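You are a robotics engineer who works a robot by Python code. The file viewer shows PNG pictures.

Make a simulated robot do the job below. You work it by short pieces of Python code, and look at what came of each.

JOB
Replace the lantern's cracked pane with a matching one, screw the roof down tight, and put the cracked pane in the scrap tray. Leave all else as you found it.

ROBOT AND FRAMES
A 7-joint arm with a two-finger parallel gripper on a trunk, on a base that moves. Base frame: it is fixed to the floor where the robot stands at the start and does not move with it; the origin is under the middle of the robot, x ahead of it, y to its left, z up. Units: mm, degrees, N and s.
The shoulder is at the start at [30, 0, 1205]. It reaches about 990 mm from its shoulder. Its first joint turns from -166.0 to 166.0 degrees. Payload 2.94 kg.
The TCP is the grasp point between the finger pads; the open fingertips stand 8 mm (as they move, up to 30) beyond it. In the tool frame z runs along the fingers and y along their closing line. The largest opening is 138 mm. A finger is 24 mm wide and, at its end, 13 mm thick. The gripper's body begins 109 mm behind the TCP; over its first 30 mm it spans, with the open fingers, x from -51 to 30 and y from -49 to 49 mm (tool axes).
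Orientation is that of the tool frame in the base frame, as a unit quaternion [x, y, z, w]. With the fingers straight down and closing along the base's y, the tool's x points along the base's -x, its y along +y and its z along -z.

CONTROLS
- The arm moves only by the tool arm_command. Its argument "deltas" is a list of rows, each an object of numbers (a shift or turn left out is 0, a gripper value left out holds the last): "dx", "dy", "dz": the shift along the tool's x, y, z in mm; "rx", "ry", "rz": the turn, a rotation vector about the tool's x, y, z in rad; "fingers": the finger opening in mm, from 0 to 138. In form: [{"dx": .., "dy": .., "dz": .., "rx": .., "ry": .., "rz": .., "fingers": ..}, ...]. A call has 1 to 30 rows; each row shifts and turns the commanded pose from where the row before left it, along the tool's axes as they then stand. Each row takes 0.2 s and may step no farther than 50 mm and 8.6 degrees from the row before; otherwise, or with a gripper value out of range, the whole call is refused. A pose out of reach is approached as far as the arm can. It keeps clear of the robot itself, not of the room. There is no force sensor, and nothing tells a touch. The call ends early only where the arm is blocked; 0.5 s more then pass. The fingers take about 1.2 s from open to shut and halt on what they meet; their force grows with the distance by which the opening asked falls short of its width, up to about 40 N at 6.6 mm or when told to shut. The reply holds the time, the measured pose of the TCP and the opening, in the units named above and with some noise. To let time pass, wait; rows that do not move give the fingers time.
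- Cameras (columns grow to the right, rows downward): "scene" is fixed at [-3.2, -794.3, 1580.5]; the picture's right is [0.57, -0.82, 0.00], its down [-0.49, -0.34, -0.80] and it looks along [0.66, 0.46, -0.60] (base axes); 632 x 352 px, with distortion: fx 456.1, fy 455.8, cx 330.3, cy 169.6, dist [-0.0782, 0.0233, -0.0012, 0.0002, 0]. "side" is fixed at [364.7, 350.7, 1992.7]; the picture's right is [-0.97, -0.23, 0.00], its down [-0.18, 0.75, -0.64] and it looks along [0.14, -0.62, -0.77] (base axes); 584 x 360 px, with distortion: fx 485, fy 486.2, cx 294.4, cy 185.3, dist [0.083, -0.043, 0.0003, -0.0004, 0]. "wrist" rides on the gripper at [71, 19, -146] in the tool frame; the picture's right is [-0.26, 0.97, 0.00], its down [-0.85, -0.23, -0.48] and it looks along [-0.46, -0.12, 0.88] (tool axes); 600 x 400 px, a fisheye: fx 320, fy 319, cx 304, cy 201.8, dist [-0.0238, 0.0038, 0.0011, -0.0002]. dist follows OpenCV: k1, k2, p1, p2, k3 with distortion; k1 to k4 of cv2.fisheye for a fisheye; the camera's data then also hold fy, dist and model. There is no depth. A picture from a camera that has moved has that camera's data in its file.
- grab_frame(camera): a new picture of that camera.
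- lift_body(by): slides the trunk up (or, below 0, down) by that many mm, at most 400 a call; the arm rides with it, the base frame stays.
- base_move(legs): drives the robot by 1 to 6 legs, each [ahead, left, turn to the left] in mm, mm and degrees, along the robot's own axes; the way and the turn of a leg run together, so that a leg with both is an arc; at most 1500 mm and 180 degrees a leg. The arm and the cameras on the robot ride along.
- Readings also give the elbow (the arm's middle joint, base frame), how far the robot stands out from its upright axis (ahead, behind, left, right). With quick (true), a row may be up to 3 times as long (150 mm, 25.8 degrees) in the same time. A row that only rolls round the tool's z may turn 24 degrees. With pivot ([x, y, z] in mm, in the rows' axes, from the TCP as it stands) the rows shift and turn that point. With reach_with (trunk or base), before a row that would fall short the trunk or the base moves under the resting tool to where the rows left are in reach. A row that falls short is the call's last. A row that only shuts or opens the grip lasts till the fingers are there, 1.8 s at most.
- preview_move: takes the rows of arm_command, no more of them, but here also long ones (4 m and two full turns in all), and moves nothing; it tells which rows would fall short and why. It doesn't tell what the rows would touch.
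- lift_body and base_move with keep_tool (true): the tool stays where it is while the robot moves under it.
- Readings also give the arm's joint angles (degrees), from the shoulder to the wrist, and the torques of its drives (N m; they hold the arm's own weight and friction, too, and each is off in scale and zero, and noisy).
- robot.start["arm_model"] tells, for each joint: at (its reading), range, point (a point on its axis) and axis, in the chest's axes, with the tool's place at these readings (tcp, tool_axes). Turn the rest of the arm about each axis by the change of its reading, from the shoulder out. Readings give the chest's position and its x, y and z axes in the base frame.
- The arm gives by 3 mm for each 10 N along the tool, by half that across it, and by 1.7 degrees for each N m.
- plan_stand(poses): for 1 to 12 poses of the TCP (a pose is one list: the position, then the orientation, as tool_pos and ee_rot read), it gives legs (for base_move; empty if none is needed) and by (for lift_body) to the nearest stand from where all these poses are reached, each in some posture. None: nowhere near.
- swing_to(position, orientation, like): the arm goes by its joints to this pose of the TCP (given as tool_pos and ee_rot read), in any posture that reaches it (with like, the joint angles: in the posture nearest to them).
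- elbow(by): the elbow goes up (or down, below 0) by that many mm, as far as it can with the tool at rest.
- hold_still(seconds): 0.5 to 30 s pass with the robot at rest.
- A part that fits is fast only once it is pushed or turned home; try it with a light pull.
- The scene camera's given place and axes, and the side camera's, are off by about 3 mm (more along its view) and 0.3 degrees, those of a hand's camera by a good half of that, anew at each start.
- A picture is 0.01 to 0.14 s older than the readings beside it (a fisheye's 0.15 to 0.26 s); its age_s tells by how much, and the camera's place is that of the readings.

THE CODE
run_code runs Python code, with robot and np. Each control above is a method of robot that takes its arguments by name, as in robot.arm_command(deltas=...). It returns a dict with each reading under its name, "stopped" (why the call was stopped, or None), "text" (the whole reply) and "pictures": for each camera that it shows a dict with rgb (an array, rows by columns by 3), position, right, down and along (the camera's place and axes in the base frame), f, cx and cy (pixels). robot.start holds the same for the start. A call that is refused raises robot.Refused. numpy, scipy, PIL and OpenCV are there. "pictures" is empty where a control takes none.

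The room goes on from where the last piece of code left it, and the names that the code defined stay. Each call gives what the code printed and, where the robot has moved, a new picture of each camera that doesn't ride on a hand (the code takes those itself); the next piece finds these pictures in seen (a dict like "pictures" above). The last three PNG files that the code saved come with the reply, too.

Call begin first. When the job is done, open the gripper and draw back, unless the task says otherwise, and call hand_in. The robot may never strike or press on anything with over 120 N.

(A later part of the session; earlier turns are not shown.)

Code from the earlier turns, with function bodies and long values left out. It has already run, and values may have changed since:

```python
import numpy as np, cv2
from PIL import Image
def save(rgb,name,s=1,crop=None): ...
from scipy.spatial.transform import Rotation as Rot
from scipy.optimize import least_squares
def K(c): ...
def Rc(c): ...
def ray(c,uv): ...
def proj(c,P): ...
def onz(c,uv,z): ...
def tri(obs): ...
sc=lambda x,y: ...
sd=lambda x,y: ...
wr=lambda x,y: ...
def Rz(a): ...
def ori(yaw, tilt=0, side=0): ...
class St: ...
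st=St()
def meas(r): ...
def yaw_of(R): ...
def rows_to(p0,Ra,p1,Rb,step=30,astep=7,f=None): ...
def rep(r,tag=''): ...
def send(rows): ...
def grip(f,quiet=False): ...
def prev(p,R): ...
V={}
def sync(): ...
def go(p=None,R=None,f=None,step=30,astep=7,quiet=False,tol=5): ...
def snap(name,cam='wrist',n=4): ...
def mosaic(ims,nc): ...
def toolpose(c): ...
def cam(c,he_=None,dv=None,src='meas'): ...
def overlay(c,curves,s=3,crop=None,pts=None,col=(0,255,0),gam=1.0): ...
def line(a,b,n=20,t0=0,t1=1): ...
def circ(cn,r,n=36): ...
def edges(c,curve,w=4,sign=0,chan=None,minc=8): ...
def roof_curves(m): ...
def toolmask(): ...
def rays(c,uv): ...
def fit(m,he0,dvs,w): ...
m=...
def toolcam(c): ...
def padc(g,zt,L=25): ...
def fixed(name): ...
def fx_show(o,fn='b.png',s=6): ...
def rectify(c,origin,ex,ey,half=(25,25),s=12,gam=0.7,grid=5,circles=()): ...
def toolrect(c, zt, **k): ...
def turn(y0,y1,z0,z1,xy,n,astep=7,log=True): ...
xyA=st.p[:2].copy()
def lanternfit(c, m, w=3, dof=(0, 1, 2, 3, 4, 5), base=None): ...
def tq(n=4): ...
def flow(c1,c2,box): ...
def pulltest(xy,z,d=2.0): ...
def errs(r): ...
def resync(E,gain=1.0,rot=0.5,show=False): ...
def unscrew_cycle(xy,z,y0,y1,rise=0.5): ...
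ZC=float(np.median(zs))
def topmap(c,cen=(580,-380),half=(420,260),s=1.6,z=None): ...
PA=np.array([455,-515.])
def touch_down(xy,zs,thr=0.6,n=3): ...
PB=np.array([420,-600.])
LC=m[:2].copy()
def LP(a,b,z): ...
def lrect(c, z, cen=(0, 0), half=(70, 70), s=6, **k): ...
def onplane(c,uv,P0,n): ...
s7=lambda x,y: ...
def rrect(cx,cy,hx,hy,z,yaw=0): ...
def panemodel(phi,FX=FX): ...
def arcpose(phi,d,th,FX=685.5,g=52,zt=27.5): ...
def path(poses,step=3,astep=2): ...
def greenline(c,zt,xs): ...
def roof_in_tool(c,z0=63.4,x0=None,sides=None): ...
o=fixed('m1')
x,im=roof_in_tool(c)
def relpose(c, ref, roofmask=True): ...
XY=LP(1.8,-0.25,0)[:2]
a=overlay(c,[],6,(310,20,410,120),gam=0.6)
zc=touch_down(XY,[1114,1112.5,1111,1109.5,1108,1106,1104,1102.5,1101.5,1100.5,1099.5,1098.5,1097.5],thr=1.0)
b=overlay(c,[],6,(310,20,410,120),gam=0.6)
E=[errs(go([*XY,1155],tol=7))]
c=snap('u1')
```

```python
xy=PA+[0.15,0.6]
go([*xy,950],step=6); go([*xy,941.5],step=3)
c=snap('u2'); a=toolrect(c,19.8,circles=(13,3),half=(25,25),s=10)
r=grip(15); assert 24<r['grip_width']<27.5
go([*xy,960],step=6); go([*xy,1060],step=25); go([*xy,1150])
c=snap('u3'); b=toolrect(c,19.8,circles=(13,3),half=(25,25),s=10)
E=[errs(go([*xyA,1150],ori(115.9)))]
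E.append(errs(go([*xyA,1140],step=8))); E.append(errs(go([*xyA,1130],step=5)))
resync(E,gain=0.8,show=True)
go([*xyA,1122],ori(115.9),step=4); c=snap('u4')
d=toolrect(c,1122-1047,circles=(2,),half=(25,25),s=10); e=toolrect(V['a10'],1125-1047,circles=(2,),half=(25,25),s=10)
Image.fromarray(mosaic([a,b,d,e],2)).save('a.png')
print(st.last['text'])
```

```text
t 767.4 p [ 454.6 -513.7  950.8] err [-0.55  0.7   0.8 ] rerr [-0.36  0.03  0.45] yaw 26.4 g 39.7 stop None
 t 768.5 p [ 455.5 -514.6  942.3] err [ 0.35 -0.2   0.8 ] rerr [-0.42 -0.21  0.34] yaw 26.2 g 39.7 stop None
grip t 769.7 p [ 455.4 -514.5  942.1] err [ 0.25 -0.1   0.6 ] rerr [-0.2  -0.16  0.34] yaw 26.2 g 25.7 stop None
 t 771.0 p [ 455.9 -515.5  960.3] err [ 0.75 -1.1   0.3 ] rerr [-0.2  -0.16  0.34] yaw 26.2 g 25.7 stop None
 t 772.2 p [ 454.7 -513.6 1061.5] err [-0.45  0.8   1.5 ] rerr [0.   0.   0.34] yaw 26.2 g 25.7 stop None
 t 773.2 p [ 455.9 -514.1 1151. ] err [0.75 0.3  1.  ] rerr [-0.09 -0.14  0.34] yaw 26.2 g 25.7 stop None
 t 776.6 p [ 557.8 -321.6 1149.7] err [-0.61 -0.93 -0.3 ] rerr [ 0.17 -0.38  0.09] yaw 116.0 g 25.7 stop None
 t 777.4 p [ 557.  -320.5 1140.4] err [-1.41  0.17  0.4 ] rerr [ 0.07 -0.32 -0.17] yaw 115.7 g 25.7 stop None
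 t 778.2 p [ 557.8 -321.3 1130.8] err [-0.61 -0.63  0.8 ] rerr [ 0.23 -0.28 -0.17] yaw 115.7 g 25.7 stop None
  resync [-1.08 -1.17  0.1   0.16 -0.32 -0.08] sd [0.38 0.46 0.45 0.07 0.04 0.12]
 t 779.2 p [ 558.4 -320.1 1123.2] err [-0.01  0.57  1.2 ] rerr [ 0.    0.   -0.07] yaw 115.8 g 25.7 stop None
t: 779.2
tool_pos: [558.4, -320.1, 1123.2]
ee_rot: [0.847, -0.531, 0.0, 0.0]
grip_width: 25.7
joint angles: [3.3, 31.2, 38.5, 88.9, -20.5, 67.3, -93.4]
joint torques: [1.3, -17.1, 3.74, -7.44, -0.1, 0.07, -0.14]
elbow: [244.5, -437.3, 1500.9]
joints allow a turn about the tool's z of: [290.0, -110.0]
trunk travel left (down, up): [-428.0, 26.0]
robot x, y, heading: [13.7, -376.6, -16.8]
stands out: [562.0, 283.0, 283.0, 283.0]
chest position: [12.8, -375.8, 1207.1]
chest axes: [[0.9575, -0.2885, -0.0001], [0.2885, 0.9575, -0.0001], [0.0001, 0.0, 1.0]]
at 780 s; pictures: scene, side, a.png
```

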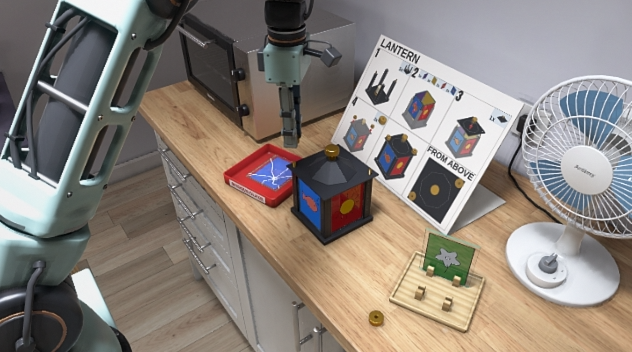

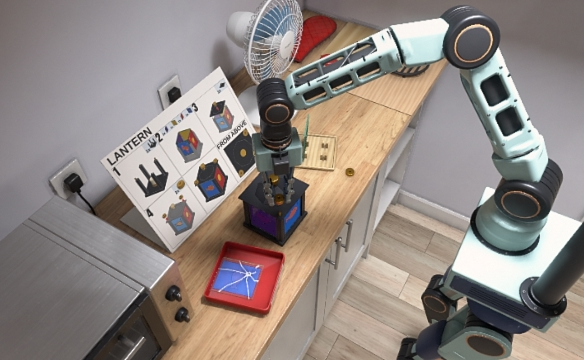

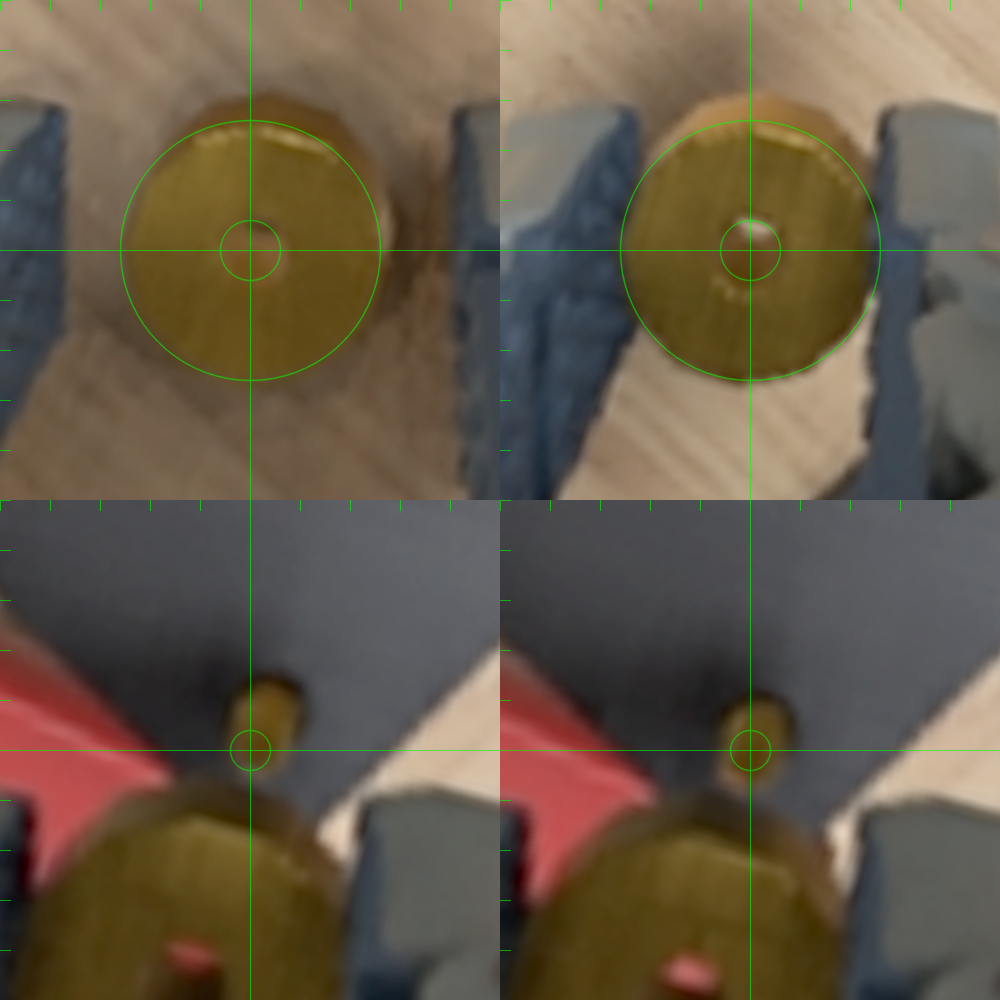

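```python
def fingermask(g):
    mk=np.ones((400,600),np.uint8)
    d=(g-26)*0.85
    cv2.fillPoly(mk,[np.array([(276-d,155),(254-d,160),(222-d,195),(200-d,240),(165-d,400),(270-d,400),(290-d,200)],np.int32),np.array([(318+d,140),(352+d,137),(375+d,160),(400+d,205),(470+d,400),(370+d,400),(322+d,190)],np.int32),np.array([(0,345),(600,285),(600,400),(0,400)],np.int32)],0)
    cv2.circle(mk,(304,173),29,0,-1)
    return mk
def roof_world(c,m0=None,draw=False):
    # roof pose in the commanded frame of this picture: x,y,yaw,z
    cc=cam(c,src='cmd'); mk=fingermask(c['g']); x=np.array([m[0],m[1],m[2],m[4]]) if m0 is None else np.array(m0,float)
    def curves(x):
        mm=m.copy(); mm[:3]=x[:3]; mm[4]=x[3]
        cs=[np.array([x[0],x[1],x[3]])+Rz(x[2])@np.array([a*m[3],b*m[3],0]) for a,b in [(-1,-1),(1,-1),(1,1),(-1,1),(-1,-1)]]
        return [line(cs[i],cs[i+1],30,0.03,0.97) for i in range(4)]
    z0=x[3]
    for w in (6,3,2):
        E_=[[k for k in edges(cc,cu,w,chan=(1,0,0),sign=0,minc=10) if mk[int(np.clip(k[1][1],0,399)),int(np.clip(k[1][0],0,599))]] for cu in curves(x)]
        def res(x):
            out=[]
            for cu,e in zip(curves(x),E_):
                if not e: continue
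                uv=proj(cc,cu[[k[0] for k in e]]); out+=list(np.sum((uv-[k[1] for k in e])*[k[2] for k in e],1)/0.3)
            out=np.array(out); out=np.sign(out)*np.sqrt(2*np.log1p(out**2/2))
            return np.r_[out,(x[3]-z0)/1.0]
        x=least_squares(res,x).x
    if draw: return x,overlay(cc,curves(x),2,(130,0,480,330),gam=0.7,pts=[k[1] for e in E_ for k in e])
    return x
def corner(x,which):
    s=1 if which=='A' else -1
    return x[:2]+(Rz(x[2])@np.array([-53.65*s,53.65*s,0]))[:2]
for n in ('a6','a10','p1','p3','u4'):
    x=roof_world(V[n]); print(n,x,'holeA-cmd',corner(x,'A')-V[n]['cmd_p'][:2])
xy=xyA+[-0.42,-1.43]
go([*xy,1118],step=3); c=snap('u5'); x,im=roof_world(c,draw=True); print(x,corner(x,'A')-xy)
d=toolrect(c,1118-1037,circles=(3,),half=(25,25),s=13.2)
Image.fromarray(np.hstack([im,d])).save('a.png')
```

```text
a6 [ 591.02 -389.1   -19.46 1037.92] holeA-cmd [-0.1   0.03]
a10 [ 591.19 -388.43  -19.01 1037.79] holeA-cmd [-0.47  0.44]
p1 [ 591.76 -389.48  -19.19 1037.98] holeA-cmd [-65.34 135.92]
p3 [ 590.79 -388.56  -19.01 1038.04] holeA-cmd [-0.87  0.31]
u4 [ 590.79 -390.38  -19.01 1036.03] holeA-cmd [-0.87 -1.51]
 t 780.3 p [ 558.7 -321.5 1118.2] err [0.71 0.6  0.2 ] rerr [ 0.    0.   -0.07] yaw 115.8 g 25.7 stop None
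[ 591.11 -390.13  -18.97 1036.18] [-0.18  0.14]
at 781 s; pictures: scene, side, a.png
```

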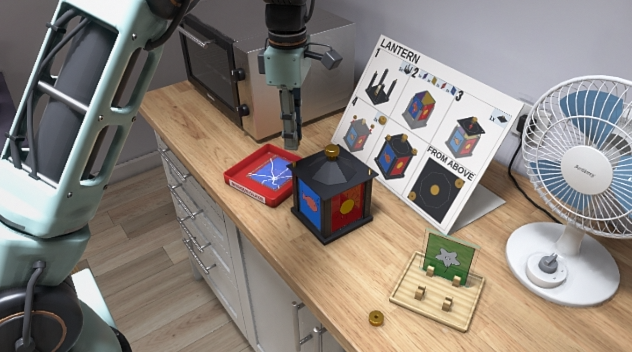

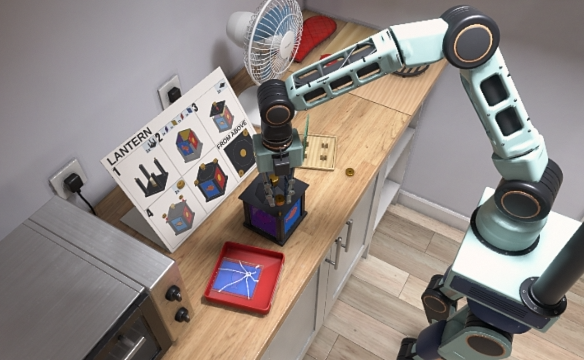

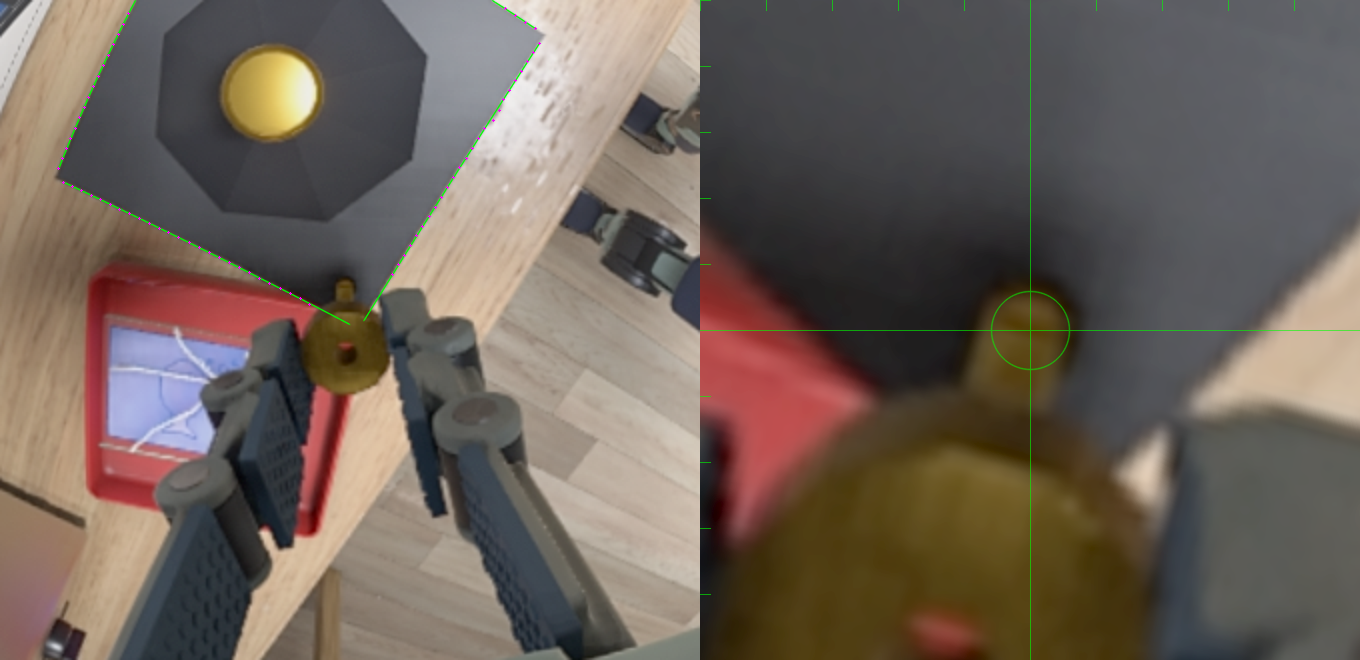

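```python
go([*xy,1095],step=6); go([*xy,1084],step=3)
c=snap('u6',n=2); x=roof_world(c); d=corner(x,'A')-xy; print(x,d)
assert np.abs(d).max()<2.5
xy=xy+0.8*(d-[-0.15,0.15])
go([*xy,1081],step=2)
c=snap('u7',n=2); x=roof_world(c); d=corner(x,'A')-xy; print(x,d)
zc=touch_down(xy,[1079,1077.5,1076,1074.5,1073,1072,1071,1070,1069],thr=0.9)
print(zc)
c=snap('u8'); x,im=roof_world(c,draw=True); print(x,corner(x,'A')-xy)
o=fixed('u8')
Image.fromarray(np.hstack([toolrect(c,19.8,circles=(13,3),half=(25,25),s=12),overlay(o['side'],[],12,(255,185,305,235),gam=0.7)])).save('a.png')
```

```text
t 782.0 p [ 557.8 -319.6 1095.7] err [-0.19  2.5   0.7 ] rerr [-0.04  0.16 -0.07] yaw 115.8 g 25.7 stop None
 t 783.0 p [ 557.5 -321.8 1083.6] err [-0.49  0.3  -0.4 ] rerr [-0.1   0.06 -0.07] yaw 115.8 g 25.7 stop None
[ 590.45 -390.25  -18.99 1036.79] [-0.81  0.04]
 t 784.3 p [ 557.9 -321.3 1080.8] err [ 0.44  0.89 -0.2 ] rerr [-0.1   0.06 -0.07] yaw 115.8 g 25.7 stop None
[ 591.2  -390.43  -18.97 1036.79] [ 0.45 -0.06]
1079 [558.8, -321.6, 1078.5] [-0.2   0.16 -0.1   0.19 -0.01  0.03  0.02]
1077.5 [559.0, -321.4, 1078.1] [ 0.47  0.47 -0.82  0.66 -0.2   0.36  0.01]
1076 [557.6, -320.7, 1076.5] [-0.28  0.12 -0.13  0.11 -0.05  0.13  0.05]
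1074.5 [557.9, -320.4, 1074.7] [-0.21 -0.22  0.24  0.17 -0.01  0.03  0.02]
1073 [557.5, -320.1, 1073.3] [-0.18 -0.24  0.12  0.1  -0.06  0.14  0.01]
1072 [557.1, -319.5, 1071.1] [ 0.3   0.33 -0.89  0.61 -0.25  0.78  0.01]
1071 [557.1, -319.5, 1071.1] [ 1.05  0.96 -1.45  1.   -0.47  0.5  -0.03]
1071
[ 590.71 -391.33  -18.94 1035.84] [-0.08 -0.98]
at 800 s; pictures: scene, side, a.png
```

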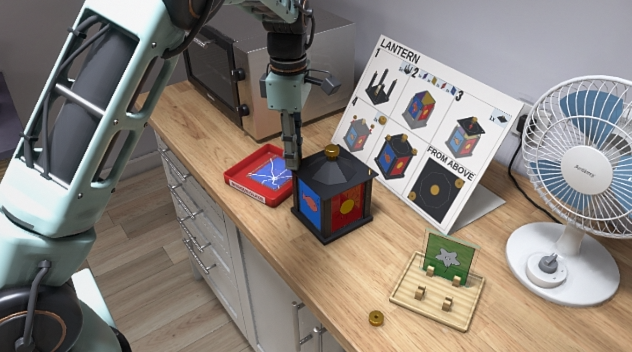

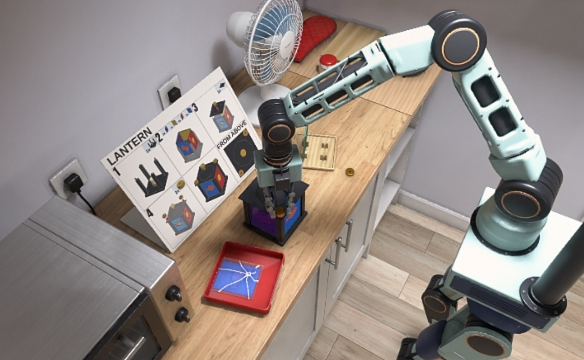

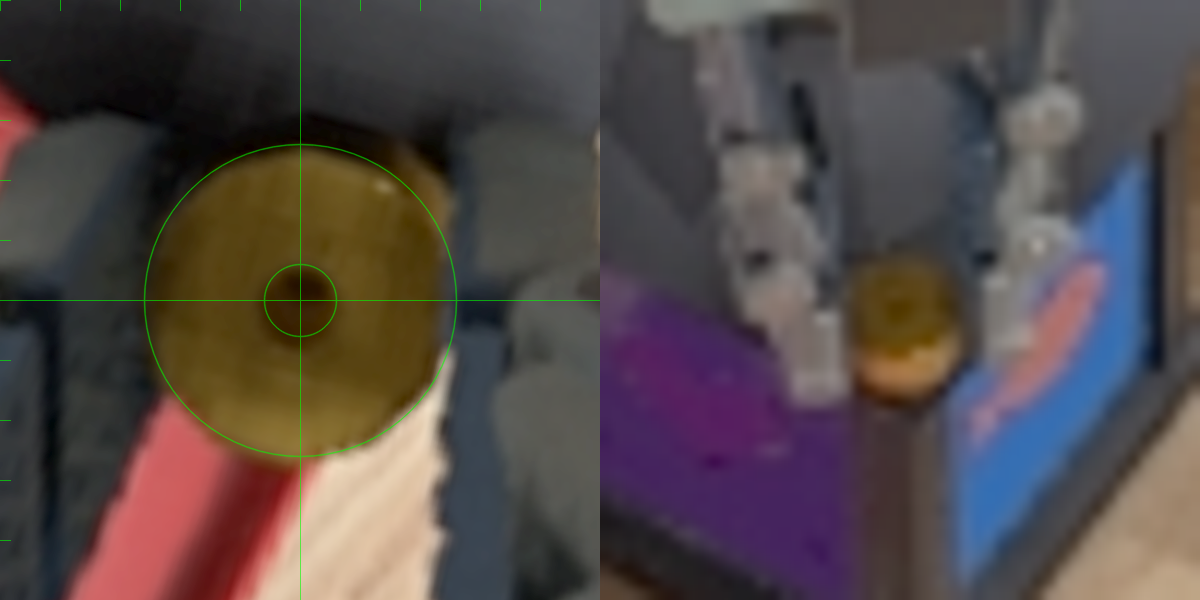

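```python
xy=xy+[0,0.6]
turn(115.9,-64.1,1070.6,1069.8,xy,6)
c=snap('v1'); x=roof_world(c); print(x,corner(x,'A')-xy,'height',st.p[2]-x[3])
z=st.p[2]
dz=pulltest(xy,z,3.0)
print(flow(V['p1'],V['p2'],(280,240,350,320)),flow(V['p1'],V['p2'],(280,60,340,100)))
x=roof_world(V['p2']); print('height',st.p[2]-x[3])
go([*xy,z+1],step=1,tol=7)
```

```text
yaw 86 dyaw -0.2 err [-0.26  1.79  0.43] g 24.0 [1.13, -16.53, 2.64, -6.59, -0.12, 0.19, -0.02]
yaw 56 dyaw -0.1 err [-0.26  1.89  0.47] g 24.0 [0.91, -16.09, 2.5, -6.9, 0.04, 0.14, -0.09]
yaw 26 dyaw 0.2 err [-0.26  1.89  0.5 ] g 24.0 [1.18, -16.39, 1.83, -6.54, -0.11, 0.26, -0.07]
yaw -4 dyaw 0.1 err [-0.26  1.99  0.53] g 24.0 [1.28, -16.77, 0.88, -6.15, -0.03, 0.16, -0.04]
yaw -34 dyaw 0.4 err [1.04 1.39 2.37] g 24.0 [1.08, -16.89, 1.05, -6.65, -0.02, 0.02, -0.08]
yaw -64 dyaw 0.1 err [1.04 1.59 2.4 ] g 24.0 [0.65, -16.89, 0.35, -6.52, -0.09, 0.11, -0.04]
[ 590.45 -389.7   -19.1  1036.06] [-0.15  0.13] height 33.744515841720386
  pull dz 0.0 z 1072.2 tq2 -16.38 -20.17
[-0.34  0.05  1.  ] [0.3 0.  1. ]
height 34.12905554623376
 t 811.4 p [ 558.6 -320.1 1072.2] err [1.14 1.49 1.4 ] rerr [-0.16 -0.04 -0.01] yaw -64.1 g 24.0 stop None
at 811 s; pictures: scene, side
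```

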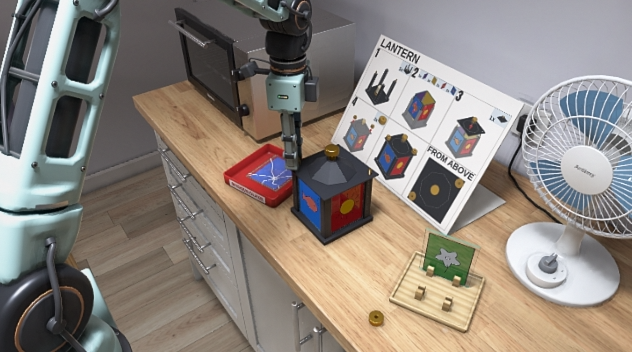

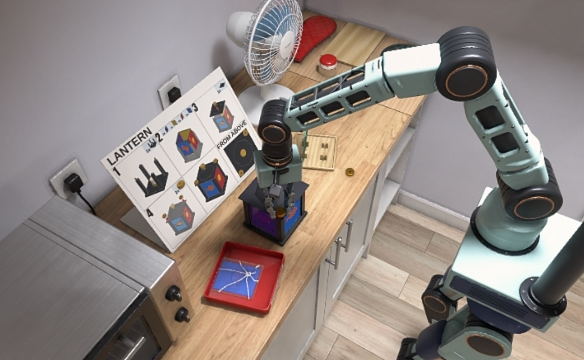

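```python
def regrasp(which,xy,gap,y1=115.9,y0=-64.1):
    # release at y0, swing back to y1, centre by camera, grip
    grip(38,quiet=True); z=st.p[2]
    go([*st.p[:2],z+24],step=12,quiet=True,tol=7); E=[]
    for y in np.linspace(yaw_of(st.R),y1,4)[1:]: E.append(errs(go(R=ori(y),astep=20,quiet=True,tol=7)))
    e=np.mean(E,0); st.R=Rot.from_rotvec(np.radians(0.5*e[3:])).as_matrix()@st.R
    go(R=ori(y1),quiet=True,tol=7)
    c=snap('hov',n=2); x=roof_world(c,RW[0]); d=corner(x,which)-st.p[:2]
    assert np.abs(d).max()<5 and abs(x[3]-1037)<4.5,(x,d)
    # put the tracked pose into the frame where the roof top is at 1037
    st.p[2]+=1037-x[3]; x[3]=1037; RW[0]=x
    xy=st.p[:2]+d; z=1037+31.6+gap
    go([*xy,z+5],step=10,quiet=True,tol=7); go([*xy,z],step=3,quiet=True,tol=7)
    c=snap('pre',n=2); x=roof_world(c,RW[0]); d2=corner(x,which)-xy
    assert np.abs(d2).max()<3,(x,d2)
    if np.abs(d2).max()>0.6: xy=xy+0.8*d2; go([*xy,z],quiet=True,tol=7)
    r=grip(15,quiet=True)
    print('roof',x,'d',d,d2,'grip',r['grip_width'])
    assert 23<r['grip_width']<27.5
    return xy,z
def screw(xy,z,y1,y0,stepdeg,thr=0.22,drop=0.5):
    n=int(round(abs(y1-y0)/stepdeg)); log=[]
    for k in range(1,n+1):
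        y=y1+(y0-y1)*k/n
        r=go([*xy,z-drop*k/n],ori(y),astep=6,quiet=True,tol=7)
        t=r['joint torques'][6]-T7; log.append(round(t,2))
        if t>thr:
            print('torque',log,'at yaw',y); return y
    print('torque',log,'tq',r['joint torques'],'g',r['grip_width']); return None
T7=-0.07
RW=[roof_world(V['v1'])]
nA=1; ims=[]
for i in range(5):
    xy,z=regrasp('A',xy,3.8-0.5*nA)
    ims.append(toolrect(V['pre'],19.4,circles=(13,3),half=(22,22),s=7))
    y=screw(xy,z,115.9,-64.1,20); nA+=1; print('half turns',nA)
    if y is not None: break
Image.fromarray(mosaic(ims,5)).save('a.png')
```

```text
roof [ 590.24 -390.74  -19.07 1036.95] d [-0.11 -0.45] [-0.28 -0.47] grip 23.9
torque [0.03, 0.06, -0.01, 0.07, 0.05, -0.01, 0.06, 0.04, 0.11] tq [1.12, -17.42, 0.3, -7.58, -0.02, 0.01, 0.04] g 23.9
half turns 2
roof [ 590.78 -390.36  -18.96 1037.24] d [ 0.25 -0.47] [-0.12  0.32] grip 24.0
torque [0.02, 0.02, 0.06, 0.04, 0.05, 0.02, 0.06, -0.03, 0.04] tq [2.95, -18.52, -2.38, -7.67, -1.06, -0.52, -0.03] g 24.0
half turns 3
roof [ 590.98 -390.41  -18.74 1038.13] d [-0.2   0.17] [ 0.02 -0.02] grip 24.2
torque [0.01, 0.02, 0.06, 0.08, -0.01, 0.08, 0.05, 0.03, 0.01] tq [3.03, -19.03, -1.97, -9.0, -0.58, -0.28, -0.06] g 24.2
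half turns 4
roof [ 590.88 -390.61  -18.65 1037.78] d [-0.02 -0.09] [-0.17 -0.19] grip 24.0
torque [0.07, 0.04, 0.03, 0.04, 0.1, -0.02, 0.0, 0.01, 0.01] tq [2.17, -19.32, -1.68, -7.76, -0.5, -0.14, -0.06] g 24.0
half turns 5
roof [ 590.69 -390.58  -18.7  1037.82] d [-0.36  0.24] [ 0.05 -0.38] grip 24.0
torque [-0.03, 0.04, 0.02, 0.02, 0.02, 0.05, 0.03, 0.02, 0.08] tq [1.87, -19.68, -1.31, -7.99, -0.37, 0.45, 0.01] g 24.0
half turns 6
at 905 s; pictures: scene, side, a.png
```

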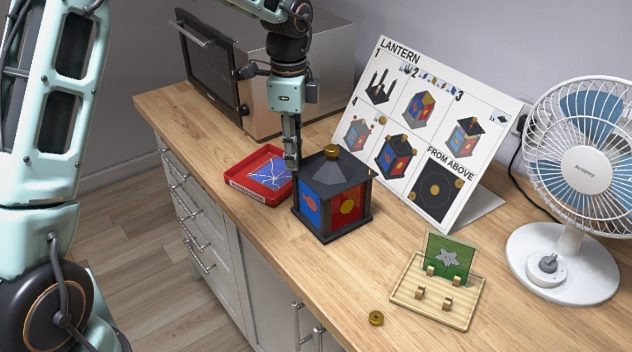

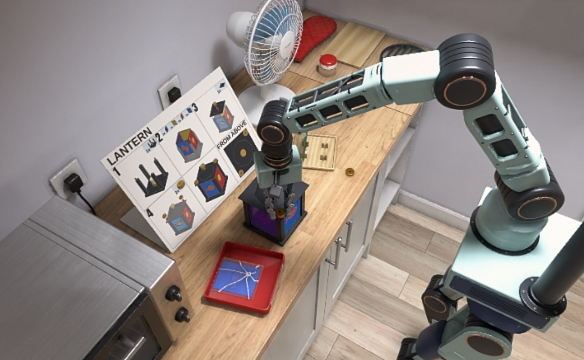

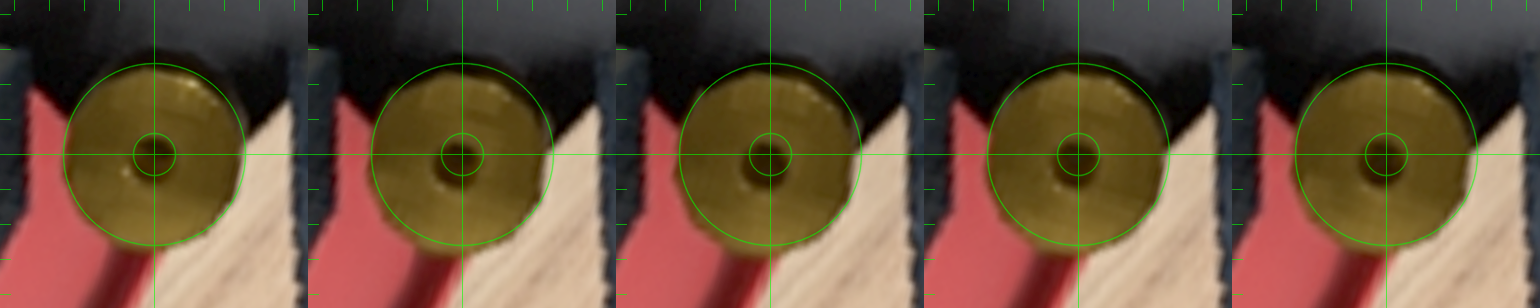

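```python
OFF={'A':np.array([0.15,0.5]),'B':np.array([0.,0.])}
_corner=corner
def corner(x,which): return _corner(x,which)+OFF[which]
for i in range(3):
    xy,z=regrasp('A',xy,max(3.8-0.5*nA,0.4))
    y=screw(xy,z,115.9,-64.1,4,thr=0.2,drop=0.5 if nA<7 else 0.3); nA+=1; print('half turns',nA)
    if y is not None: break
print(tq())
c=snap('v2'); x,im=roof_world(c,RW[0],draw=True); print(x)
Image.fromarray(im).save('a.png')
```

```text
roof [ 590.98 -390.67  -18.88 1036.66] d [0.72 0.18] [-0.01 -0.04] grip 24.2
torque [0.03, 0.06, 0.05, 0.03, 0.01, 0.11, -0.01, 0.06, 0.0, -0.02, -0.02, 0.06, 0.03, 0.06, 0.08, 0.06, 0.04, 0.03, -0.04, 0.01, 0.02, 0.04, -0.02, -0.04, 0.02, -0.02, 0.03, 0.0, 0.14, -0.08, 0.01, -0.02, 0.07, -0.04, -0.04, 0.02, 0.0, 0.07, 0.01, -0.05, -0.01, 0.01, 0.06, 0.01, 0.01] tq [1.95, -17.87, -1.22, -8.17, -0.42, -0.34, -0.06] g 24.2
half turns 7
roof [ 591.8  -390.74  -18.58 1037.72] d [-0.03 -0.3 ] [0.47 0.01] grip 24.2
torque [0.03, 0.02, -0.03, 0.02, 0.04, 0.01, 0.01, -0.01, 0.02, 0.05, -0.02, -0.02, 0.02, 0.02, 0.0, -0.04, 0.07, -0.03, -0.05, 0.07, 0.04, 0.0, 0.1, 0.07, 0.06, 0.03, 0.06, 0.01, -0.02, 0.08, -0.03, -0.01, 0.04, -0.01, 0.0, 0.07, 0.04, 0.04, 0.02, -0.06, 0.04, 0.1, -0.01, -0.02, -0.02] tq [0.95, -20.3, -1.0, -10.03, 0.0, -0.15, -0.09] g 24.2
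half turns 8
roof [ 591.08 -389.99  -18.69 1037.53] d [-0.05  0.9 ] [-0.06 -0.07] grip 23.8
torque [-0.01, 0.04, 0.08, 0.08, 0.1, 0.08, 0.11, 0.19, 0.13, 0.14, 0.13, 0.13, 0.15, 0.16, 0.16, 0.19, 0.24] at yaw 47.900000000000006
half turns 9
[  1.02 -17.75   1.29  -7.62   0.05   0.07  -0.04]
[ 590.87 -390.03  -19.07 1037.49]
at 990 s; pictures: scene, side, a.png
```

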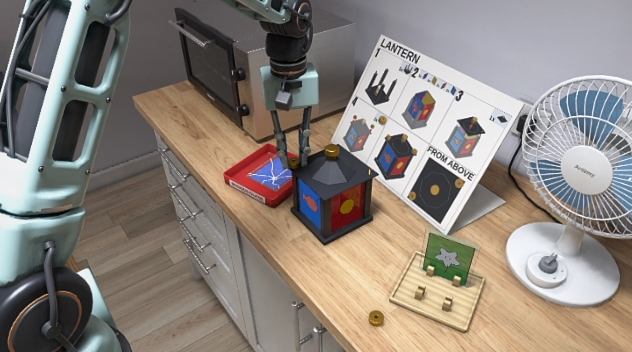

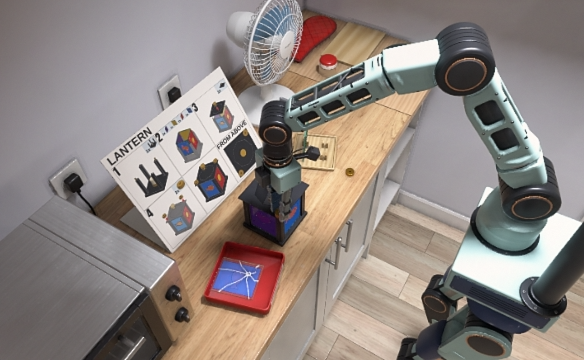

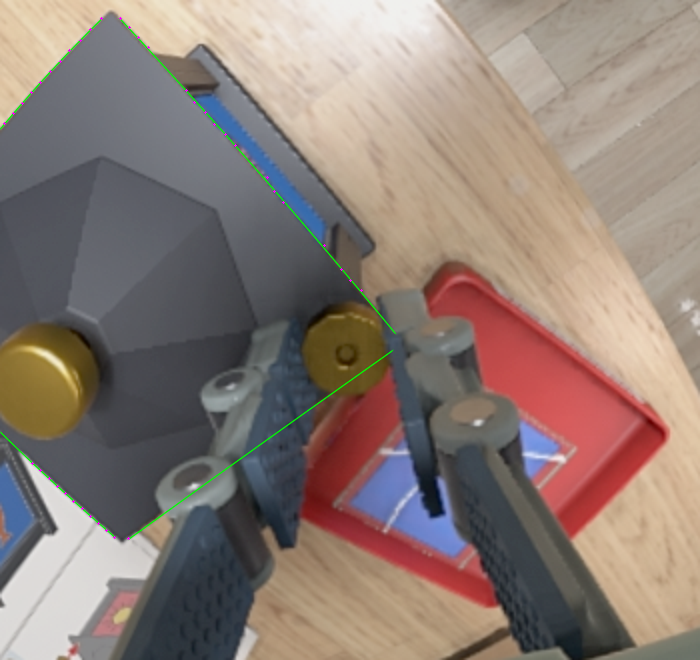

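```python
def snug(xy,y,thr=0.32,maxdeg=60,step=3):
    yaw0=roof_world(snap('sn',n=2),RW[0])[2]; log=[]
    for k in range(int(maxdeg/step)):
        y-=step
        r=go([*xy,st.p[2]],ori(y),astep=3,quiet=True,tol=7); t=r['joint torques'][6]-T7; log.append(t)
        c=snap('sn',n=1); x=roof_world(c,RW[0])
        dy=np.degrees(Rot.from_matrix(c['tR']@st.R.T).as_rotvec())[2]
        print('yaw %.0f t %.2f lantern dyaw %.2f tool lag %.2f g %.1f'%(y,t,x[2]-yaw0,dy,r['grip_width']),r['joint torques'][:6])
        if (len(log)>1 and np.mean(log[-2:])>thr) or abs(x[2]-yaw0)>1.5: break
    return y
yA=snug(xy,47.9)
c=snap('v3'); x,im=roof_world(c,RW[0],draw=True); print(x)
Image.fromarray(im).save('a.png')
```

```text
yaw 45 t 0.25 lantern dyaw -0.19 tool lag 0.13 g 23.8 [1.16, -18.33, 0.34, -7.35, 0.12, 0.04]
yaw 42 t 0.23 lantern dyaw -0.18 tool lag 0.19 g 23.8 [1.11, -18.1, 0.75, -7.38, 0.18, 0.12]
yaw 39 t 0.21 lantern dyaw -0.00 tool lag -0.00 g 23.8 [0.84, -17.22, 0.75, -7.58, 0.09, 0.2]
yaw 36 t 0.27 lantern dyaw -0.11 tool lag 0.10 g 23.8 [1.3, -17.53, 0.93, -7.62, 0.21, 0.12]
yaw 33 t 0.18 lantern dyaw -0.01 tool lag 0.09 g 23.8 [0.77, -18.42, 0.79, -7.44, 0.19, 0.06]
yaw 30 t 0.23 lantern dyaw 0.01 tool lag 0.12 g 23.8 [1.18, -17.94, 0.38, -7.48, 0.15, 0.09]
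yaw 27 t 0.24 lantern dyaw -0.13 tool lag 0.28 g 23.8 [1.32, -17.45, 0.58, -7.85, 0.17, 0.06]
yaw 24 t 0.21 lantern dyaw -0.20 tool lag 0.11 g 23.8 [1.04, -17.55, 0.57, -7.2, 0.26, 0.19]
yaw 21 t 0.31 lantern dyaw -0.32 tool lag 0.30 g 23.8 [1.0, -18.12, 0.18, -7.25, 0.11, -0.12]
yaw 18 t 0.30 lantern dyaw -0.19 tool lag -0.07 g 23.8 [1.07, -17.42, 0.58, -7.54, 0.14, 0.18]
yaw 15 t 0.32 lantern dyaw -0.47 tool lag 0.27 g 23.8 [0.87, -17.67, 0.61, -7.81, 0.29, 0.23]
yaw 12 t 0.30 lantern dyaw -0.12 tool lag -0.08 g 23.8 [1.18, -17.81, 0.23, -7.26, 0.18, -0.03]
yaw 9 t 0.24 lantern dyaw -0.40 tool lag 0.28 g 23.8 [1.2, -17.92, 0.19, -7.74, 0.13, -0.09]
yaw 6 t 0.29 lantern dyaw -0.37 tool lag 0.29 g 23.8 [0.71, -17.43, 0.15, -7.94, 0.23, 0.27]
yaw 3 t 0.24 lantern dyaw -0.36 tool lag 0.31 g 23.8 [0.76, -17.72, 0.03, -7.49, 0.18, 0.11]
yaw -0 t 0.34 lantern dyaw -0.13 tool lag -0.01 g 23.8 [1.0, -17.39, 0.49, -7.81, 0.27, 0.08]
yaw -3 t 0.28 lantern dyaw -0.20 tool lag 0.01 g 23.8 [1.39, -16.99, 0.58, -7.37, 0.28, 0.09]
yaw -6 t 0.35 lantern dyaw -0.24 tool lag -0.09 g 24.4 [1.21, -17.93, -0.32, -7.33, 0.17, 0.04]
yaw -9 t 0.34 lantern dyaw -0.39 tool lag 0.04 g 24.4 [0.86, -17.4, -0.16, -7.43, 0.23, 0.13]
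[ 590.66 -390.5   -19.33 1037.75]
at 1011 s; pictures: scene, side, a.png
```

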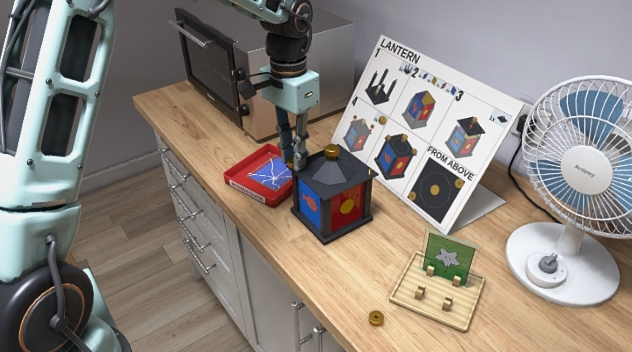

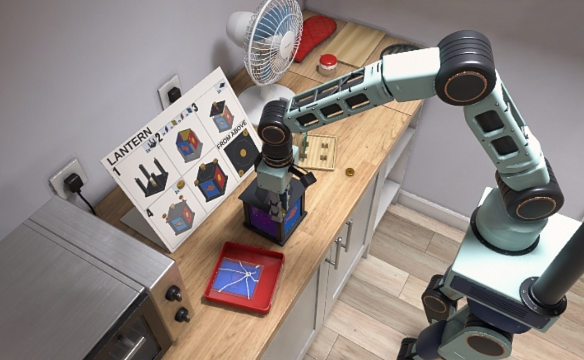

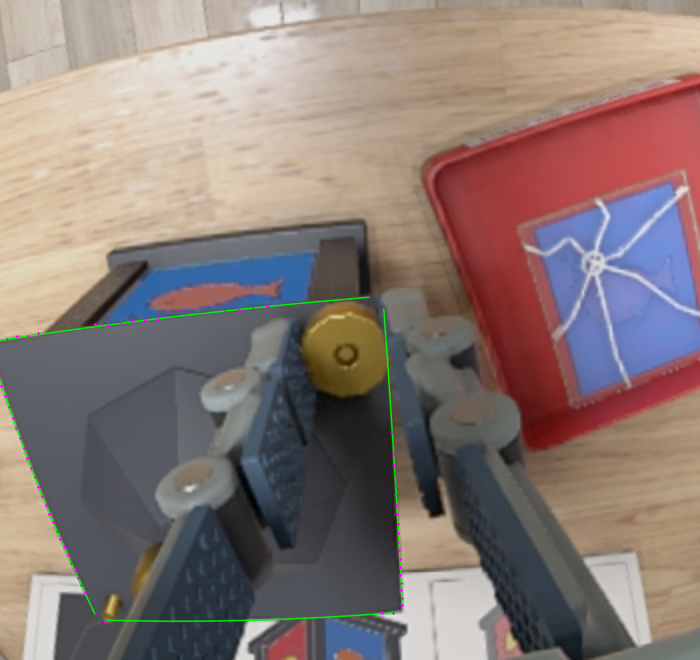

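```python
c0_=V['v3']
yA=snug(xy,yA,thr=0.55,maxdeg=55.1,step=3.06)
c=snap('v4'); x,im=roof_world(c,RW[0],draw=True); print(x,yA)
Image.fromarray(np.hstack([toolrect(V[k],19.4,circles=(),half=(20,20),s=12) for k in ('v2','v3','v4')])).save('a.png')
```

```text
yaw -12 t 0.38 lantern dyaw -0.16 tool lag 0.23 g 24.4 [0.45, -17.7, -0.13, -7.61, 0.32, 0.19]
yaw -15 t 0.38 lantern dyaw -0.19 tool lag 0.16 g 24.4 [1.37, -17.78, -0.61, -7.19, 0.27, 0.2]
yaw -18 t 0.33 lantern dyaw -0.21 tool lag 0.33 g 24.4 [1.28, -17.95, -0.37, -7.15, 0.13, -0.08]
yaw -21 t 0.44 lantern dyaw 0.54 tool lag 0.25 g 24.4 [0.89, -18.1, -0.29, -7.14, 0.32, -0.05]
yaw -24 t 0.38 lantern dyaw 0.63 tool lag -0.09 g 24.4 [1.32, -17.37, -0.28, -7.65, 0.35, 0.13]
yaw -27 t 0.37 lantern dyaw 0.40 tool lag 0.17 g 24.4 [1.27, -17.52, -0.6, -7.43, 0.29, 0.15]
yaw -31 t 0.45 lantern dyaw -0.03 tool lag 0.14 g 24.4 [1.39, -17.34, -0.73, -7.64, 0.26, 0.09]
yaw -34 t 0.40 lantern dyaw 0.17 tool lag 0.12 g 24.4 [1.57, -17.05, -0.94, -8.0, 0.23, 0.24]
yaw -37 t 0.37 lantern dyaw -0.43 tool lag 0.28 g 24.4 [1.07, -17.31, -0.73, -7.51, 0.39, 0.21]
yaw -40 t 0.44 lantern dyaw -0.16 tool lag 0.18 g 24.4 [0.83, -17.6, -0.98, -7.18, 0.35, -0.03]
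yaw -43 t 0.42 lantern dyaw -0.09 tool lag 0.20 g 24.4 [1.4, -17.57, -1.23, -7.04, 0.29, 0.11]
yaw -46 t 0.47 lantern dyaw -0.41 tool lag 0.39 g 24.4 [0.82, -17.31, -1.33, -7.55, 0.35, 0.04]
yaw -49 t 0.45 lantern dyaw -0.29 tool lag 0.21 g 24.4 [0.92, -17.42, -0.96, -7.36, 0.41, 0.11]
yaw -52 t 0.43 lantern dyaw -0.30 tool lag 0.35 g 24.4 [1.2, -17.86, -1.15, -7.01, 0.28, -0.03]
yaw -55 t 0.40 lantern dyaw -0.13 tool lag 0.33 g 24.4 [1.25, -17.57, -1.22, -7.47, 0.39, 0.03]
yaw -58 t 0.49 lantern dyaw -0.73 tool lag 0.42 g 24.4 [0.93, -17.32, -1.54, -6.73, 0.32, -0.03]
yaw -61 t 0.54 lantern dyaw -0.16 tool lag 0.29 g 24.4 [1.27, -17.36, -0.77, -7.46, 0.34, 0.06]
yaw -64 t 0.55 lantern dyaw -0.32 tool lag 0.27 g 24.4 [0.79, -17.13, -1.45, -7.64, 0.36, 0.25]
[ 590.57 -389.93  -19.57 1037.96] -64.18000000000002
at 1033 s; pictures: scene, side, a.png
```

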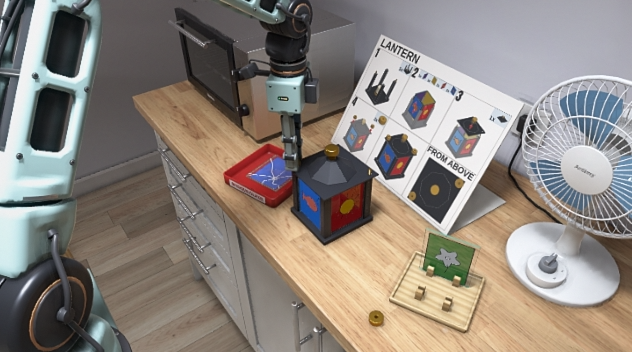

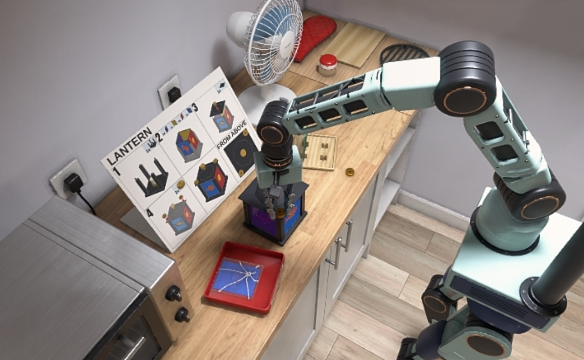

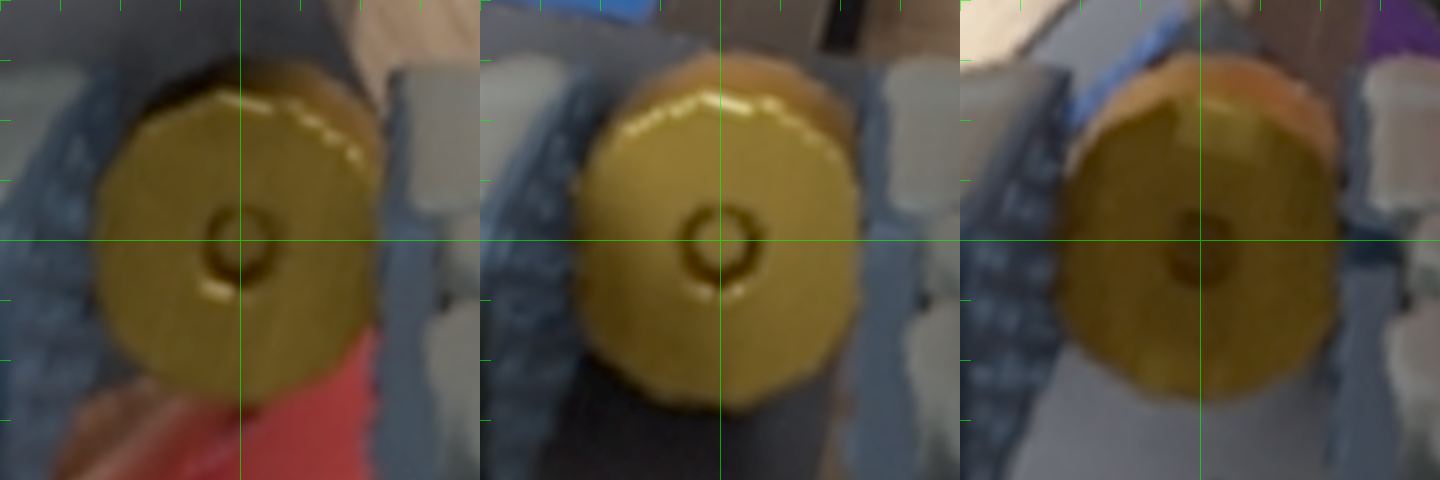

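```python
grip(38); go([*st.p[:2],1100],step=12,tol=7)
E=[errs(go([*st.p[:2],1150],tol=7))]; grip(40)
E.append(errs(go([*PB,1150],ori(10.9),tol=7))); E.append(errs(go([*PB,1070],tol=7))); E.append(errs(go([*PB,1015],step=20,tol=7)))
resync(E[1:],gain=0.8,show=True)
go([*PB,975],ori(10.9),step=10); c=snap('u11')
Image.fromarray(np.hstack([toolrect(c,975-921.5,circles=(13,3),half=(30,30),s=10),overlay(c,[],2,(150,50,450,350))])).save('a.png')
fx_show(fixed('u11'),'b.png')
```

```text
grip t 1033.1 p [ 557.9 -319.9 1069.9] err [0.24 1.52 1.01] rerr [ 0.    0.   -0.34] yaw -64.5 g 38.4 stop None
 t 1034.1 p [ 558.2 -320.6 1099.7] err [ 0.54  0.82 -0.3 ] rerr [ 0.   0.  -0.4] yaw -64.6 g 38.4 stop None
 t 1035.0 p [ 559.2 -321.4 1149.5] err [ 1.54  0.02 -0.5 ] rerr [-0.16 -0.04 -0.4 ] yaw -64.6 g 38.4 stop None
grip t 1035.8 p [ 558.9 -319.6 1150.2] err [1.24 1.82 0.2 ] rerr [-0.16 -0.04  0.07] yaw -64.1 g 39.8 stop None
 t 1038.6 p [ 420.  -597.6 1150.2] err [0.  2.4 0.2] rerr [ 0.14 -0.22 -0.23] yaw 10.7 g 39.8 stop None
 t 1039.6 p [ 419.  -597.8 1069.1] err [-1.   2.2 -0.9] rerr [ 0.14 -0.22 -0.35] yaw 10.6 g 39.8 stop None
 t 1040.6 p [ 420.  -598.3 1015. ] err [0.  1.7 0. ] rerr [ 0.14 -0.22 -0.35] yaw 10.6 g 39.8 stop None
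  resync [-0.53  1.4  -0.43  0.14 -0.22 -0.31] sd [0.47 0.29 0.48 0.   0.   0.05]
 t 1041.9 p [ 421.  -599.4  974.9] err [ 1.   0.6 -0.1] rerr [ 0.25 -0.21  0.01] yaw 10.9 g 39.8 stop None
at 1042 s; pictures: scene, side, a.png, b.png
```

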